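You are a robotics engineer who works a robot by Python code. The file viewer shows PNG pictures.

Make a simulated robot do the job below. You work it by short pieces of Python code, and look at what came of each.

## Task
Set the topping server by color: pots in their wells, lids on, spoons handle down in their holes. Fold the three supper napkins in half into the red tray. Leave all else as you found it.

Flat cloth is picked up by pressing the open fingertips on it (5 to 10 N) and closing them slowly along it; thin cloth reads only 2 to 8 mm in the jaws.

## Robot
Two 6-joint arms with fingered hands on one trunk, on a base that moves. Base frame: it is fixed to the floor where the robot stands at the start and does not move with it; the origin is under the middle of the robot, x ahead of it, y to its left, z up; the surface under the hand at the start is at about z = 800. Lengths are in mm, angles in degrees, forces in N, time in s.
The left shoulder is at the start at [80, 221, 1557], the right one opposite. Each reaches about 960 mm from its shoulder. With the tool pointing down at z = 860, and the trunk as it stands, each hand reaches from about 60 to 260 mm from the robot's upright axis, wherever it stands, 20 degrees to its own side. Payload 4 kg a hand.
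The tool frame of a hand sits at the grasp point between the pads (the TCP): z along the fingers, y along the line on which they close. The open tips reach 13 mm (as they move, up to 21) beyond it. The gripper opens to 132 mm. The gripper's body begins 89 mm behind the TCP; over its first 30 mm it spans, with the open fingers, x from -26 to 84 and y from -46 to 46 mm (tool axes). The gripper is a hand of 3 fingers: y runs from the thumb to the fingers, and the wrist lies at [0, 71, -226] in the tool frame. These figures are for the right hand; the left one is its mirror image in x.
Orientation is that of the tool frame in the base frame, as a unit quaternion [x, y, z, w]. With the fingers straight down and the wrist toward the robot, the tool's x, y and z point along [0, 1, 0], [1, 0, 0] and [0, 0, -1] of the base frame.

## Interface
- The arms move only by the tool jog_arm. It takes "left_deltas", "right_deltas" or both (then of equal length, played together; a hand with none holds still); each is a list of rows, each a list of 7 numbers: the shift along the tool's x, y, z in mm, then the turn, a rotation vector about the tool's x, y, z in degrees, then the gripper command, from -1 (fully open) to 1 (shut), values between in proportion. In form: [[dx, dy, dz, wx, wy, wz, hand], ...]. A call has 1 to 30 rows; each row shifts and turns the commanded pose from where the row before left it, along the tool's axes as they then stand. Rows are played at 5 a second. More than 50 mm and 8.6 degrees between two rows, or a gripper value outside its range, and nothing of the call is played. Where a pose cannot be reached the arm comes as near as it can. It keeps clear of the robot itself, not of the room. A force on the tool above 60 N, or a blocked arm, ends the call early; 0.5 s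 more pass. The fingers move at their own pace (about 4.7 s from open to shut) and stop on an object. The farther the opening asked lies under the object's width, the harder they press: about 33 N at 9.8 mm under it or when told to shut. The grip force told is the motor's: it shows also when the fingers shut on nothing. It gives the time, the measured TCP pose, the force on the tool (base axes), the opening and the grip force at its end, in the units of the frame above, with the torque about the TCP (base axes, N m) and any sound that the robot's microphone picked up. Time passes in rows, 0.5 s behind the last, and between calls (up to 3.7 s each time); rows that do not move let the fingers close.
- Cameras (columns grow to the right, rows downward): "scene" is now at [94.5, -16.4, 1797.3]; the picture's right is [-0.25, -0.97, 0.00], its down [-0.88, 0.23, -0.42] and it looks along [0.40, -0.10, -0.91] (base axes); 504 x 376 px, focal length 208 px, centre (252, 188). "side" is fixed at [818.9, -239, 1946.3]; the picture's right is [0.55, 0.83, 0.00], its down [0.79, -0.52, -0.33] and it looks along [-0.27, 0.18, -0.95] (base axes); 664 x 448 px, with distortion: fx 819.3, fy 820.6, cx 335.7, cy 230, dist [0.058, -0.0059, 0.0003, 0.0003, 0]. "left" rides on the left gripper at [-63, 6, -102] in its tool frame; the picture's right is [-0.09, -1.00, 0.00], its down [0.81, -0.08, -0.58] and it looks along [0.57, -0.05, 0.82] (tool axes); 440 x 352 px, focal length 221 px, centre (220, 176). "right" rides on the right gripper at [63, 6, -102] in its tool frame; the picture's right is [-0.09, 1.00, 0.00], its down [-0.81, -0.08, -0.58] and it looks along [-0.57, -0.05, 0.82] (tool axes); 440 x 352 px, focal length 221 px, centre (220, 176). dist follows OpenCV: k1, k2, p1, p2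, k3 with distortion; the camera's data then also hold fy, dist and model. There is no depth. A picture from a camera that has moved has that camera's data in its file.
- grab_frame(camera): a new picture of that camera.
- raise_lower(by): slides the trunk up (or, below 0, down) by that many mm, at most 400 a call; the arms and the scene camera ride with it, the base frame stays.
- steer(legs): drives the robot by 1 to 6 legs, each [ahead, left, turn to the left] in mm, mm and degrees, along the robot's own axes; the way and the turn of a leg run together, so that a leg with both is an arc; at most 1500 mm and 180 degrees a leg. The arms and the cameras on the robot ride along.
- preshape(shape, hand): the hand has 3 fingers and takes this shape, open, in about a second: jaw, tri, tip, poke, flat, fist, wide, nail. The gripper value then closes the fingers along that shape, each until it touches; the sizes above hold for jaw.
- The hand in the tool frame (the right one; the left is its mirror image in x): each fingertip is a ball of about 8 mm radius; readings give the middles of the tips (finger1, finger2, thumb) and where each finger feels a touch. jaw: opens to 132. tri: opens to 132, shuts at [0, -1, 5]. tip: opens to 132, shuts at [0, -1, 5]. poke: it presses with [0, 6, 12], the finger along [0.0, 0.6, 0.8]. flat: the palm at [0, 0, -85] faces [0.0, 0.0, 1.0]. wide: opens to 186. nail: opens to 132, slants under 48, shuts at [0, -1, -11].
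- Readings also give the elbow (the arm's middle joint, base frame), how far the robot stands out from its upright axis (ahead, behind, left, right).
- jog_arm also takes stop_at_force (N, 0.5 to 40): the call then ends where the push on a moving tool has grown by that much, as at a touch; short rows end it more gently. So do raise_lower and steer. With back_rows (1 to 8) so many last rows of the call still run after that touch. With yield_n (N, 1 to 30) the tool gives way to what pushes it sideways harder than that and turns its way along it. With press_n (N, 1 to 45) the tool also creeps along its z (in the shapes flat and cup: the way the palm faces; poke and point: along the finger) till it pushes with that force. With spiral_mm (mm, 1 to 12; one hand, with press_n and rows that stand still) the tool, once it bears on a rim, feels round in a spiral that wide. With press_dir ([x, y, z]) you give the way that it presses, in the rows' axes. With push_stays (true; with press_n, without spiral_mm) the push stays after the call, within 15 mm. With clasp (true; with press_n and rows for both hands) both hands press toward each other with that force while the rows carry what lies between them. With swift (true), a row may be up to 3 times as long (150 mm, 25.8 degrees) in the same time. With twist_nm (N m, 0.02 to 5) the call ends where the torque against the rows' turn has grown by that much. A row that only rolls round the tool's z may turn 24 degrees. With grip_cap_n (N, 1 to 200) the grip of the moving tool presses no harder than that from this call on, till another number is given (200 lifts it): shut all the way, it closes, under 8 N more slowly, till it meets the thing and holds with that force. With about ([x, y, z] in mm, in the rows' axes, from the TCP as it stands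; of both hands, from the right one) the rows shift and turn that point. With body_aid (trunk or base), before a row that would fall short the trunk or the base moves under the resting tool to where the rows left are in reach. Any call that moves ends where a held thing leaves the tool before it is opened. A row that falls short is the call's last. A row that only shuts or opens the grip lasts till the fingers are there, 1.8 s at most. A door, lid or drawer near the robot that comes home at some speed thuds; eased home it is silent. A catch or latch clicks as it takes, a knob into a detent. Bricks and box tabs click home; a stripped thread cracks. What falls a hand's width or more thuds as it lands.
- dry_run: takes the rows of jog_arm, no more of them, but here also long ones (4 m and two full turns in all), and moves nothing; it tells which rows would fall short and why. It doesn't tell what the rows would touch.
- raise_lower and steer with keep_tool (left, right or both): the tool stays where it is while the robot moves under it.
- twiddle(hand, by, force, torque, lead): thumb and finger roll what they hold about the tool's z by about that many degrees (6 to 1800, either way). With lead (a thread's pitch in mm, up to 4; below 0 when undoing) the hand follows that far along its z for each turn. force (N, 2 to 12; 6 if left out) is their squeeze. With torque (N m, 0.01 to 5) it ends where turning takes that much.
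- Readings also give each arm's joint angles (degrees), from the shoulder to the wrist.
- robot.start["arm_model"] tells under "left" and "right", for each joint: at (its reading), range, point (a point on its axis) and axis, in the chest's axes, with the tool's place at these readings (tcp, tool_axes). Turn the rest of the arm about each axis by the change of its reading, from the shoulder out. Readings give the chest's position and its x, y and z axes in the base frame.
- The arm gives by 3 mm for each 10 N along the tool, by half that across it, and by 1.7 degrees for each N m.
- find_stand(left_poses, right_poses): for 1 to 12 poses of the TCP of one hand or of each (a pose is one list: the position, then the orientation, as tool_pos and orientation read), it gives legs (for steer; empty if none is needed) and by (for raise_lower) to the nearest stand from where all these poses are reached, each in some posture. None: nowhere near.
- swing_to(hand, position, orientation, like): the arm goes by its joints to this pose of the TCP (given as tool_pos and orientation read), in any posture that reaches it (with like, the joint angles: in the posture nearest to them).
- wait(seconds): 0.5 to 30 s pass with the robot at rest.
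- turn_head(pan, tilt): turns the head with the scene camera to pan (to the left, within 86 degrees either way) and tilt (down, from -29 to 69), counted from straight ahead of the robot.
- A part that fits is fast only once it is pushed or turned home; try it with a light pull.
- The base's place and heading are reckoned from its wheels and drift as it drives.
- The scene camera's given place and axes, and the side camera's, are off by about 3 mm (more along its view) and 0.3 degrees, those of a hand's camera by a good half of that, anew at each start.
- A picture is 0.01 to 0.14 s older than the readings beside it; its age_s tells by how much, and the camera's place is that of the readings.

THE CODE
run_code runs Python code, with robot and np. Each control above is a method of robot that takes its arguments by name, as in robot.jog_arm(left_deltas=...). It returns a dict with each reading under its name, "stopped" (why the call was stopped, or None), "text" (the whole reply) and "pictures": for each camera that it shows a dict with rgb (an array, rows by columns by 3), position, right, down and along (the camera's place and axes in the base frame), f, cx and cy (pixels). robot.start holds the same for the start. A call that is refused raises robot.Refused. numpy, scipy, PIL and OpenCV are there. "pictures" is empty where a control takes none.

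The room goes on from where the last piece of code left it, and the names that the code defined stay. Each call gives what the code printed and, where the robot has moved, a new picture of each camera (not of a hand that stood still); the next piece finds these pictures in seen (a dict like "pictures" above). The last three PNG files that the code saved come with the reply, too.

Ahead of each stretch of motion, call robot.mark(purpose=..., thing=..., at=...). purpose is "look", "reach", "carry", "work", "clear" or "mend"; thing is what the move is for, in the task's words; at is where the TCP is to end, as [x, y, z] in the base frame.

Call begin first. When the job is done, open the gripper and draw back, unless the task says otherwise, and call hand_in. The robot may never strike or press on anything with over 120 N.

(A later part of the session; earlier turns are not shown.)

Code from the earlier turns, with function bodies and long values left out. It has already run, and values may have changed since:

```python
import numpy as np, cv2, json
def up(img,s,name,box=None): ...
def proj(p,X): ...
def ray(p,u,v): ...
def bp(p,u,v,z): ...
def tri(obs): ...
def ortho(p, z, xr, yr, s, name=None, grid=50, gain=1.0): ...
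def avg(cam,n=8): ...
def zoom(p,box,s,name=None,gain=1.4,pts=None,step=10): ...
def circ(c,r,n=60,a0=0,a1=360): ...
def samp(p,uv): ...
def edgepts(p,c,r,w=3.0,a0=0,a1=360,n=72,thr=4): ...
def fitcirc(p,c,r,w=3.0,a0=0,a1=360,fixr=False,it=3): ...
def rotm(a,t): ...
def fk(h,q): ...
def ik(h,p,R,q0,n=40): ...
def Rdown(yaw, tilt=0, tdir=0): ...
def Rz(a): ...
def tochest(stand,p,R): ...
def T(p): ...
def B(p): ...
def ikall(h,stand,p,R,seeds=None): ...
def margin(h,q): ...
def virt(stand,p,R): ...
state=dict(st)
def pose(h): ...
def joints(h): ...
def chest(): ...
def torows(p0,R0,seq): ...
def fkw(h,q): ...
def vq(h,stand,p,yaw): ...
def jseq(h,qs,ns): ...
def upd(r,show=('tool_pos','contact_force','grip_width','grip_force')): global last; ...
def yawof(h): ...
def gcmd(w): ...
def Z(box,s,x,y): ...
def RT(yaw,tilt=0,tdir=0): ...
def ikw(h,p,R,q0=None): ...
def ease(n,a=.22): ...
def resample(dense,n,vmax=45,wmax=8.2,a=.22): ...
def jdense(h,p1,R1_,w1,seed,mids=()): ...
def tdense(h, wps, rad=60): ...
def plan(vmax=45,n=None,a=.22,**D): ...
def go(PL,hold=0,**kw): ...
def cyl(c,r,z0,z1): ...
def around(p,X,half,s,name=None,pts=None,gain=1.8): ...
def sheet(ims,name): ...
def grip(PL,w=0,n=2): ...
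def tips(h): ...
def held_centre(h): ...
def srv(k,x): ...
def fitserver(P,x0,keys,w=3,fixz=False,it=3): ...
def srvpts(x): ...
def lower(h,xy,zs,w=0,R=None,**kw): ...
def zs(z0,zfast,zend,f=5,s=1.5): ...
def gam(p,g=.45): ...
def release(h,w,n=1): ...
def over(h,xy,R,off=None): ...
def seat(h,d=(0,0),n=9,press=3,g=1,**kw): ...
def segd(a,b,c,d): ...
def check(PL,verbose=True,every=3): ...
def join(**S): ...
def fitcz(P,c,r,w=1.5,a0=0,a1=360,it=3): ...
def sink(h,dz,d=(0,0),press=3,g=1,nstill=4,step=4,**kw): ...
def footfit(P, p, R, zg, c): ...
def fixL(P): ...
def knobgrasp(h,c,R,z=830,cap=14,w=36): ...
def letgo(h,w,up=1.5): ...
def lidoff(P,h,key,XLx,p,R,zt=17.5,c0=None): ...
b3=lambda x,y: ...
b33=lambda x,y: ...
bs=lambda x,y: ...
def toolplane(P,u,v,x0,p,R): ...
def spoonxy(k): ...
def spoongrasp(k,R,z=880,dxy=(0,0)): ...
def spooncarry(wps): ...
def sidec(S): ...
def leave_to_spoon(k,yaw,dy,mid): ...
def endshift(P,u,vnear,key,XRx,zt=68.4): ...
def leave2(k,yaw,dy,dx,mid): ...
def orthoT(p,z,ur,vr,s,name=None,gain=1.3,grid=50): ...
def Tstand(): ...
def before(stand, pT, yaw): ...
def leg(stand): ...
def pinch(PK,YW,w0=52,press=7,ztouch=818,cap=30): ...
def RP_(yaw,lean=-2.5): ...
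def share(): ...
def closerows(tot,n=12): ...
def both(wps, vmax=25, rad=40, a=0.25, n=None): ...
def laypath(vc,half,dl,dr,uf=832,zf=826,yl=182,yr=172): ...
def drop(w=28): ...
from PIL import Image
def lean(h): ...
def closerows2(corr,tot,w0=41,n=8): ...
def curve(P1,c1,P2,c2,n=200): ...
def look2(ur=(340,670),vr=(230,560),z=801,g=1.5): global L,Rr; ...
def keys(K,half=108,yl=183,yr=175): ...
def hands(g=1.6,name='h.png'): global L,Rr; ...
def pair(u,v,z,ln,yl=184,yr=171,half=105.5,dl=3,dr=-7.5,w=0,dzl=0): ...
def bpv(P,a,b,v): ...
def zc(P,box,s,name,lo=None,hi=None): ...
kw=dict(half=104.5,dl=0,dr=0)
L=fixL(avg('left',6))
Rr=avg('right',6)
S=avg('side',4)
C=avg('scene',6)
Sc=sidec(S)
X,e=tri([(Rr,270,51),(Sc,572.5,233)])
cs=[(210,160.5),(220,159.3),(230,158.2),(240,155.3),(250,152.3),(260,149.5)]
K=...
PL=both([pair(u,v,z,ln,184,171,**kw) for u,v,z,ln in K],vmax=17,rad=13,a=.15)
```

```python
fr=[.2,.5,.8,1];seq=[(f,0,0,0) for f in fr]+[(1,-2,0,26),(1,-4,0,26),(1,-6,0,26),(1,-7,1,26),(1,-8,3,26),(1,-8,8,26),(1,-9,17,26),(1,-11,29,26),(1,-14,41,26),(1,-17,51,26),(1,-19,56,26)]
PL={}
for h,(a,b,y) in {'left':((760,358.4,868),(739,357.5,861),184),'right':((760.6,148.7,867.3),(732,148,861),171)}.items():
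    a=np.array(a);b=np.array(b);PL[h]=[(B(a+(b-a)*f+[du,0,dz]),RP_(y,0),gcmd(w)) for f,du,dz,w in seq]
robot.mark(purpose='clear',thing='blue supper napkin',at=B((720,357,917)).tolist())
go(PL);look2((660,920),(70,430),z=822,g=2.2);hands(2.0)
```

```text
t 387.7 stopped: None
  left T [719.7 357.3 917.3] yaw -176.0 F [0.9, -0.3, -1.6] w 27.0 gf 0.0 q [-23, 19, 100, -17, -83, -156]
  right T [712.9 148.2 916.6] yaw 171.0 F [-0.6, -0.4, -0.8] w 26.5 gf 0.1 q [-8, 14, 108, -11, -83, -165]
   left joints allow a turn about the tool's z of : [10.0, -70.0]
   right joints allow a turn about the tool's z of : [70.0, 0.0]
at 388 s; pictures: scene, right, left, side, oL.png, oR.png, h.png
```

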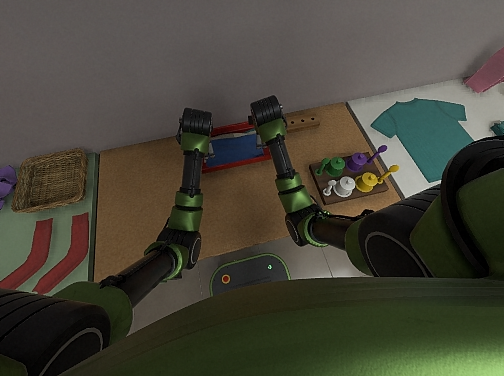

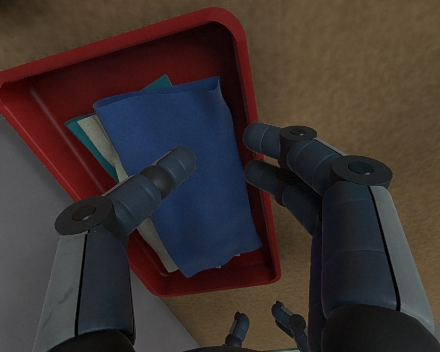

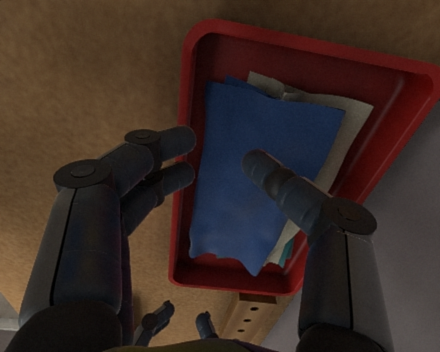

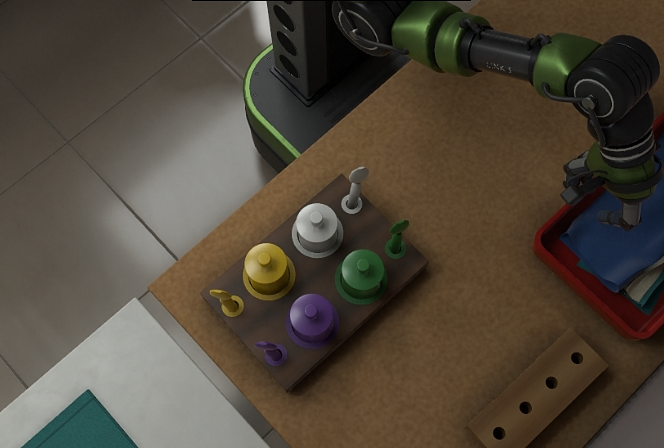

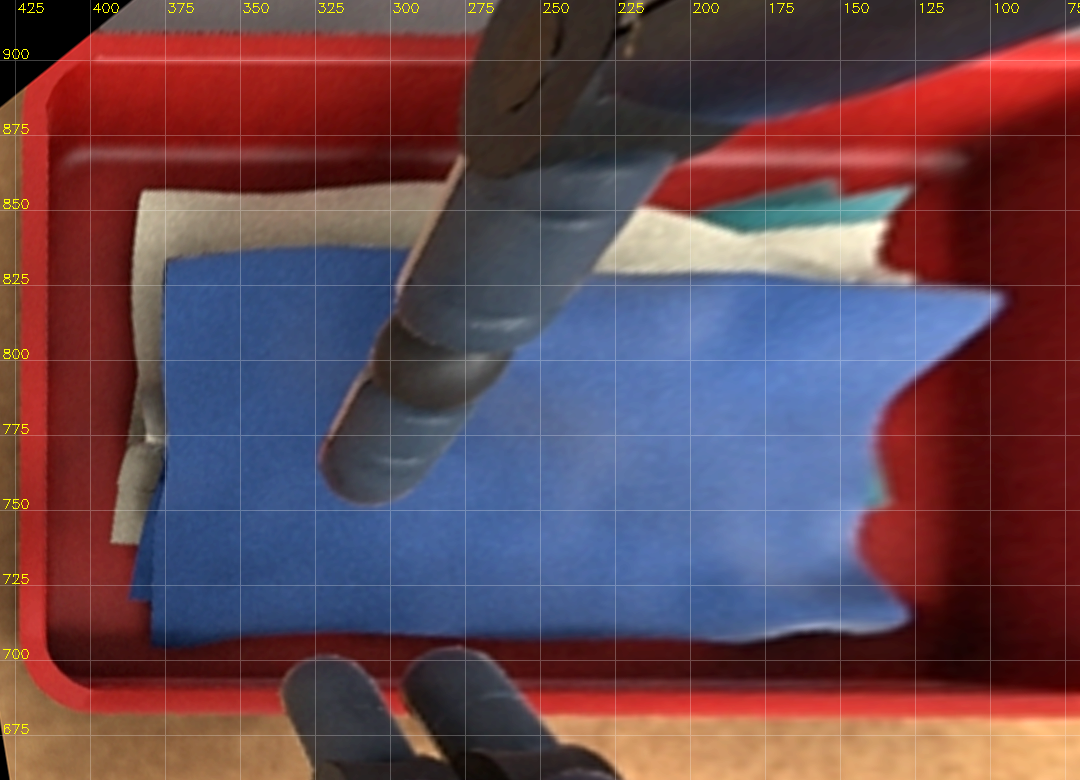

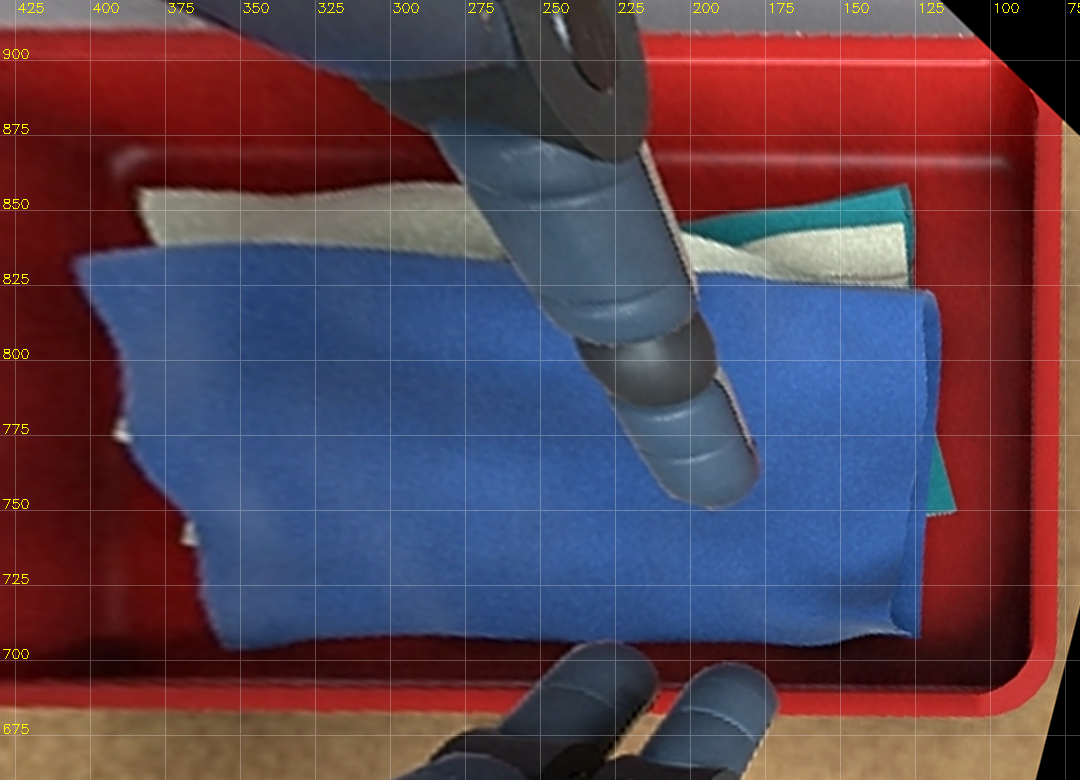

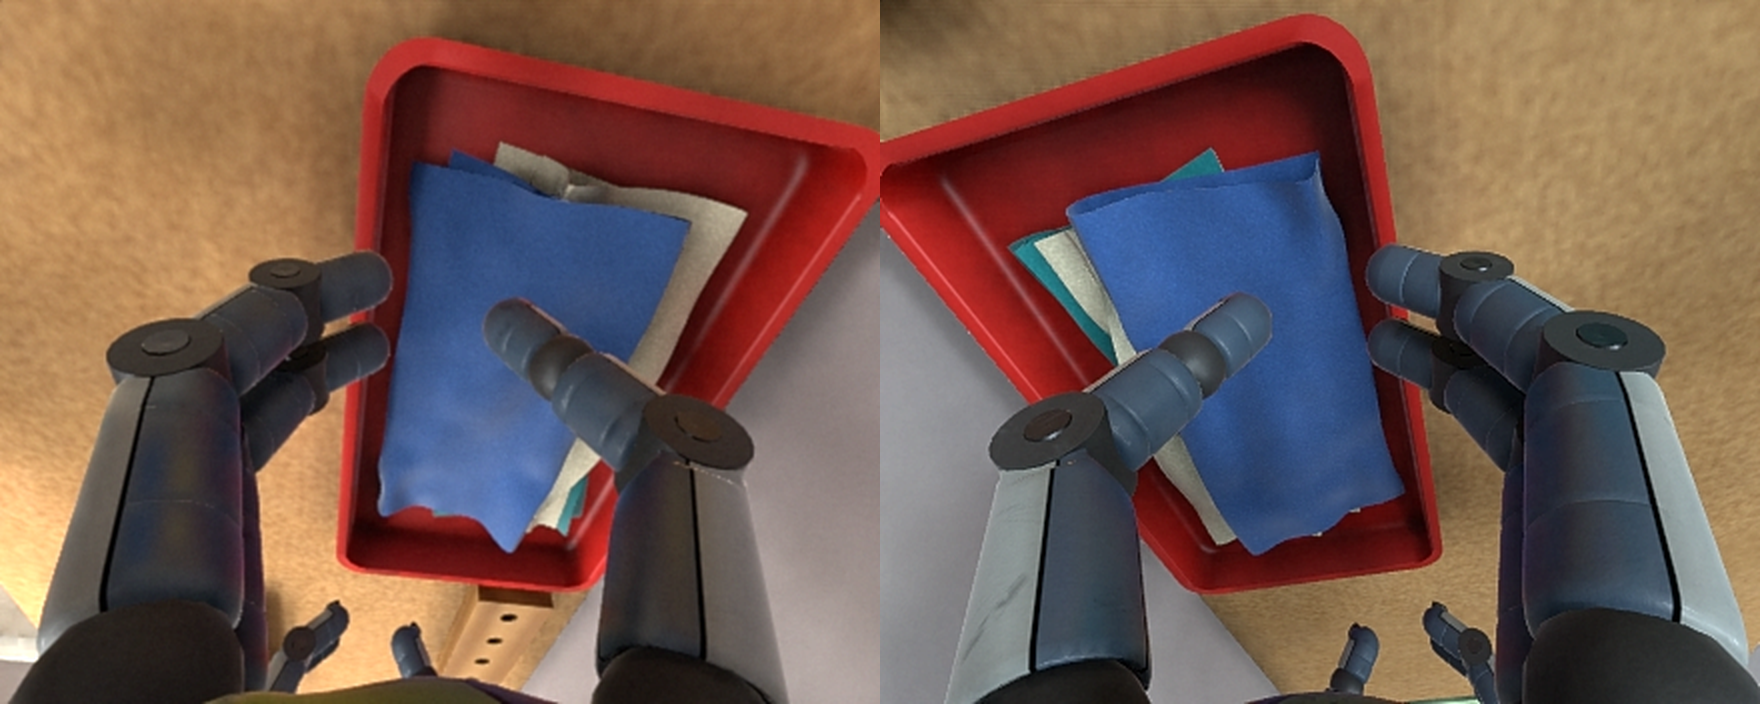

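```python
PL=both([{'left':((640,385,945),184,70),'right':((635,175,945),173,70)},{'left':((540,440,945),184,110),'right':((525,215,945),175,110)}],vmax=28,rad=60)
check(PL,False)
robot.mark(purpose='clear',thing='napkins and red tray',at=B((540,440,945)).tolist())
go(PL)
S=avg('side',8);C=avg('scene',8)
Image.fromarray(np.clip(S['rgb']*1.35,0,255).astype(np.uint8)).resize((1328,896),Image.LANCZOS).save('s.png')
Image.fromarray(np.clip(C['rgb']*1.3,0,255).astype(np.uint8)).resize((1512,1128),Image.LANCZOS).save('c.png')
S0=robot.start['pictures']['side'];Image.fromarray(np.clip(S0['rgb']*1.35,0,255).astype(np.uint8)).resize((1328,896),Image.LANCZOS).save('s0.png')
```

```text
left rows 10 max 26.6 0.1 margin 10.4
right rows 10 max 26.8 0.6 margin 6.8
arm-arm axis distance 195
every row is in reach
t 390.2 stopped: None
  left T [540.4 439.9 945.2] yaw -176.0 F [0.7, -0.7, -0.1] w 110.6 gf 0.1 q [-22, -6, 137, -16, -93, -161]
  right T [525.3 214.9 944.8] yaw 175.1 F [0.0, -0.2, -0.4] w 109.1 gf 0.0 q [-27, -7, 138, -20, -95, -156]
   left joints allow a turn about the tool's z of : [10.0, -50.0]
   right joints allow a turn about the tool's z of : [40.0, -10.0]
at 390 s; pictures: scene, right, left, side, s.png, c.png, s0.png
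```

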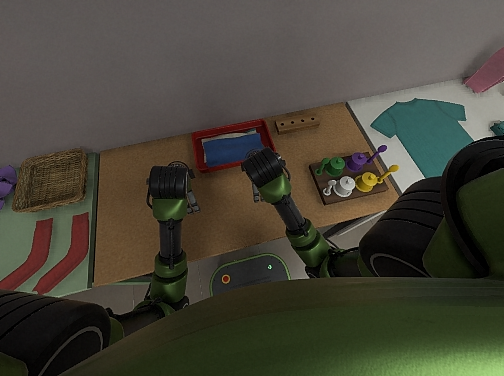

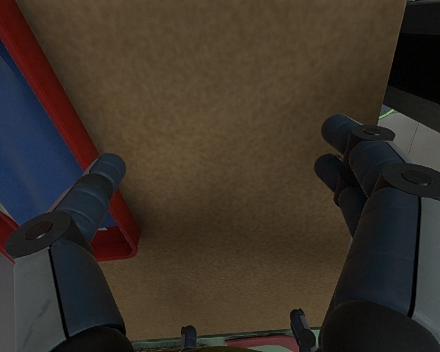

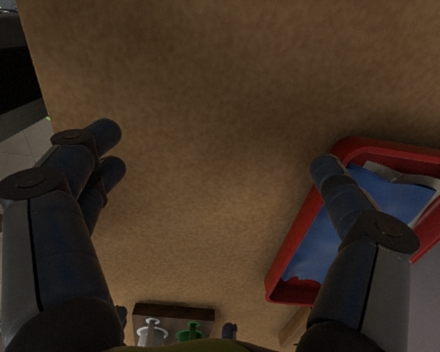

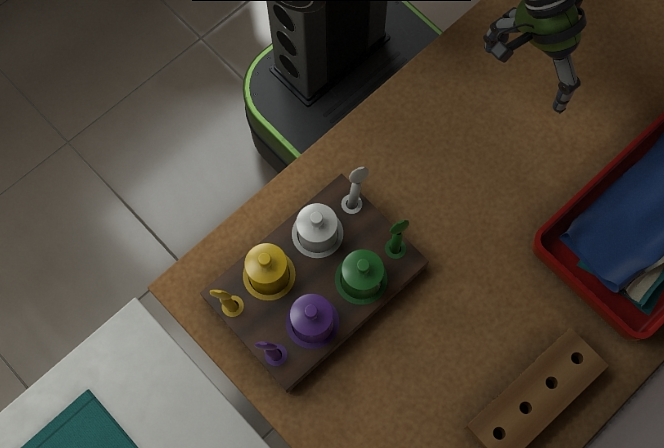

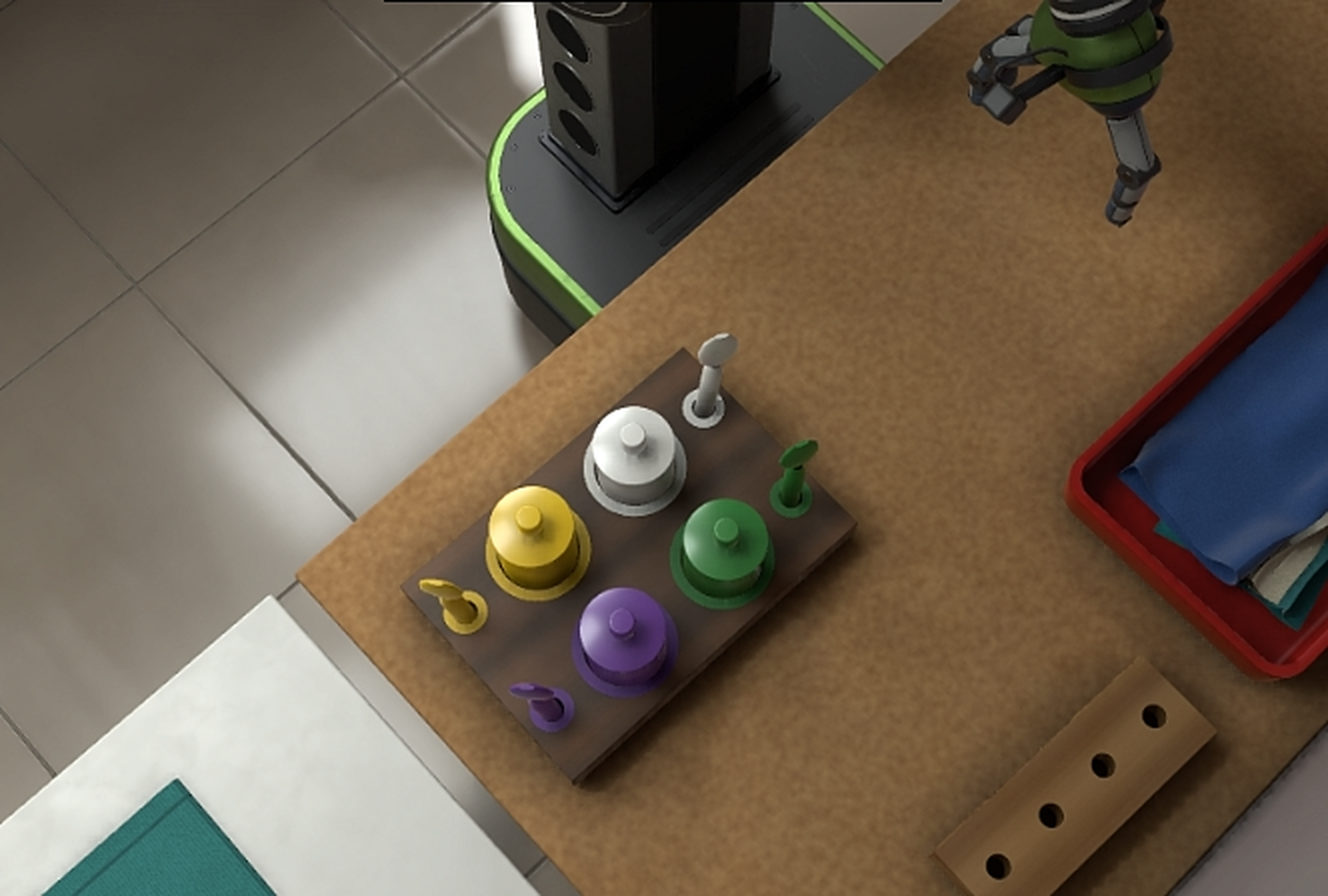

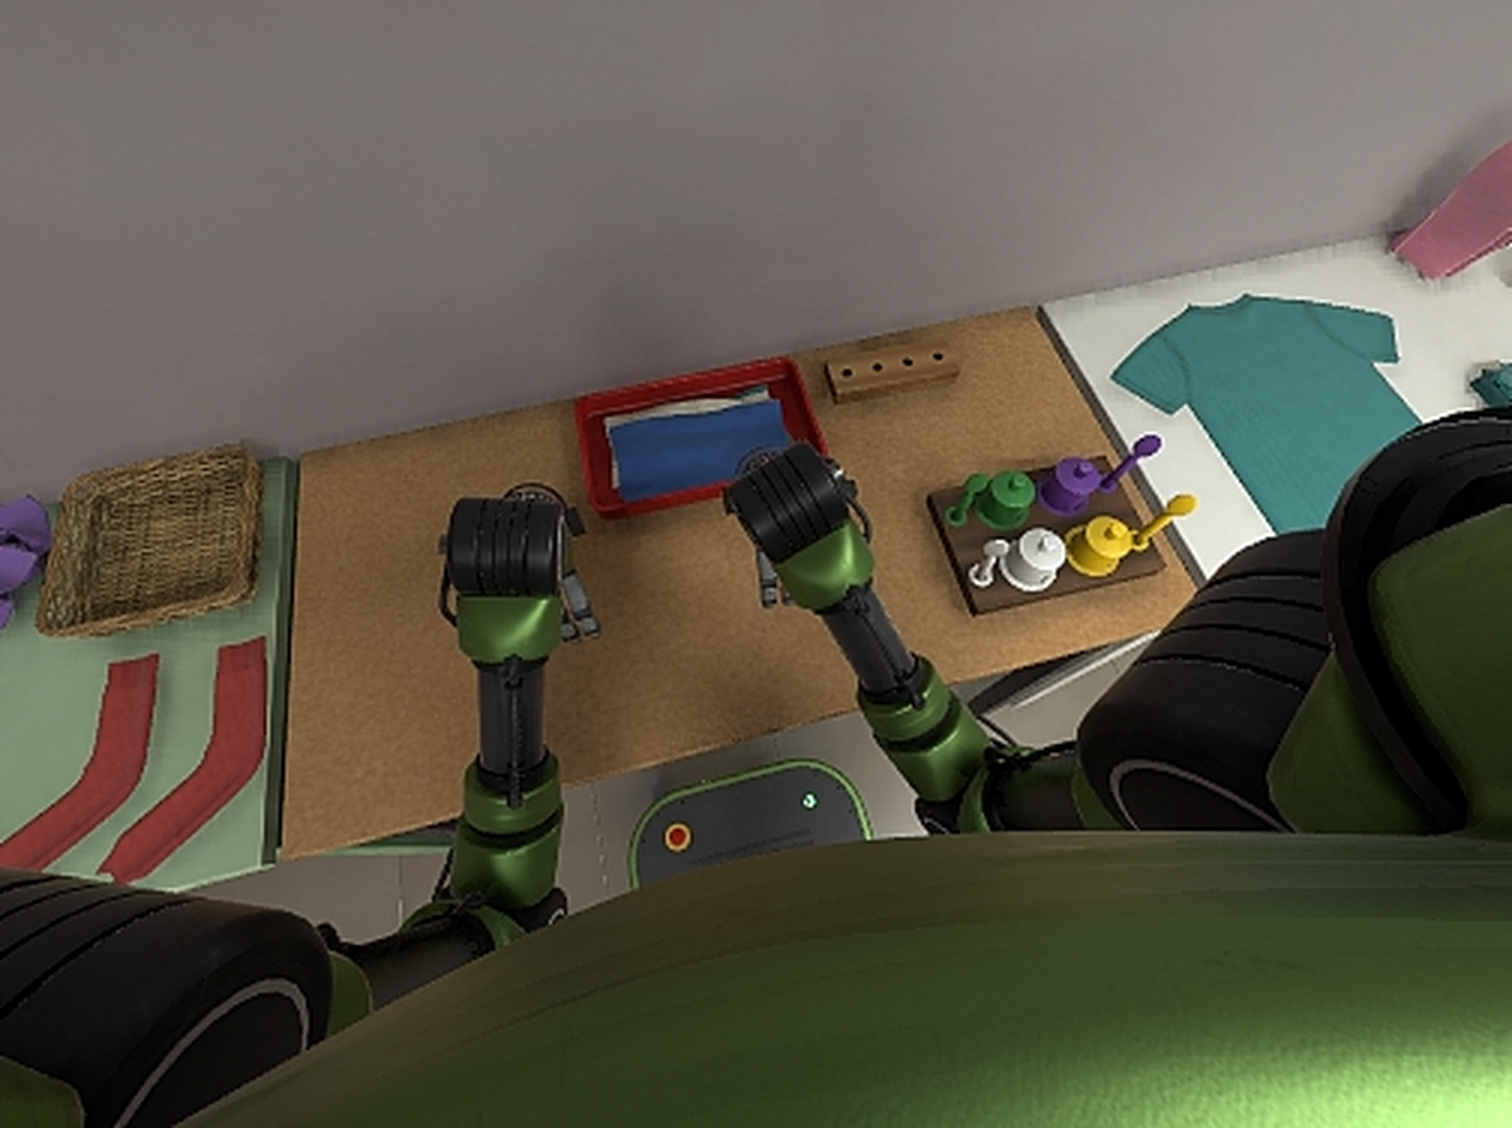

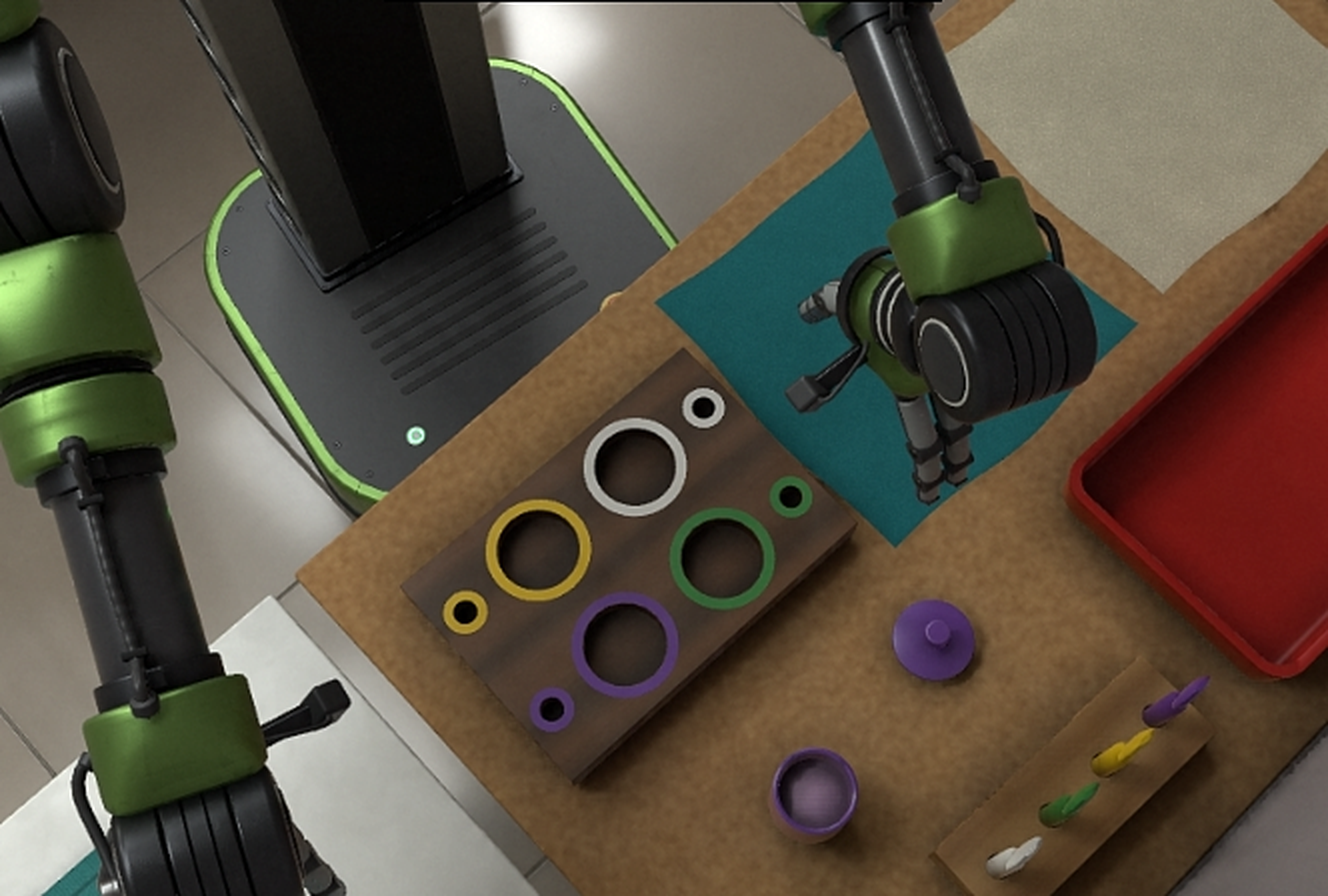

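Request:
hand_in()

```text
Handed in.
```

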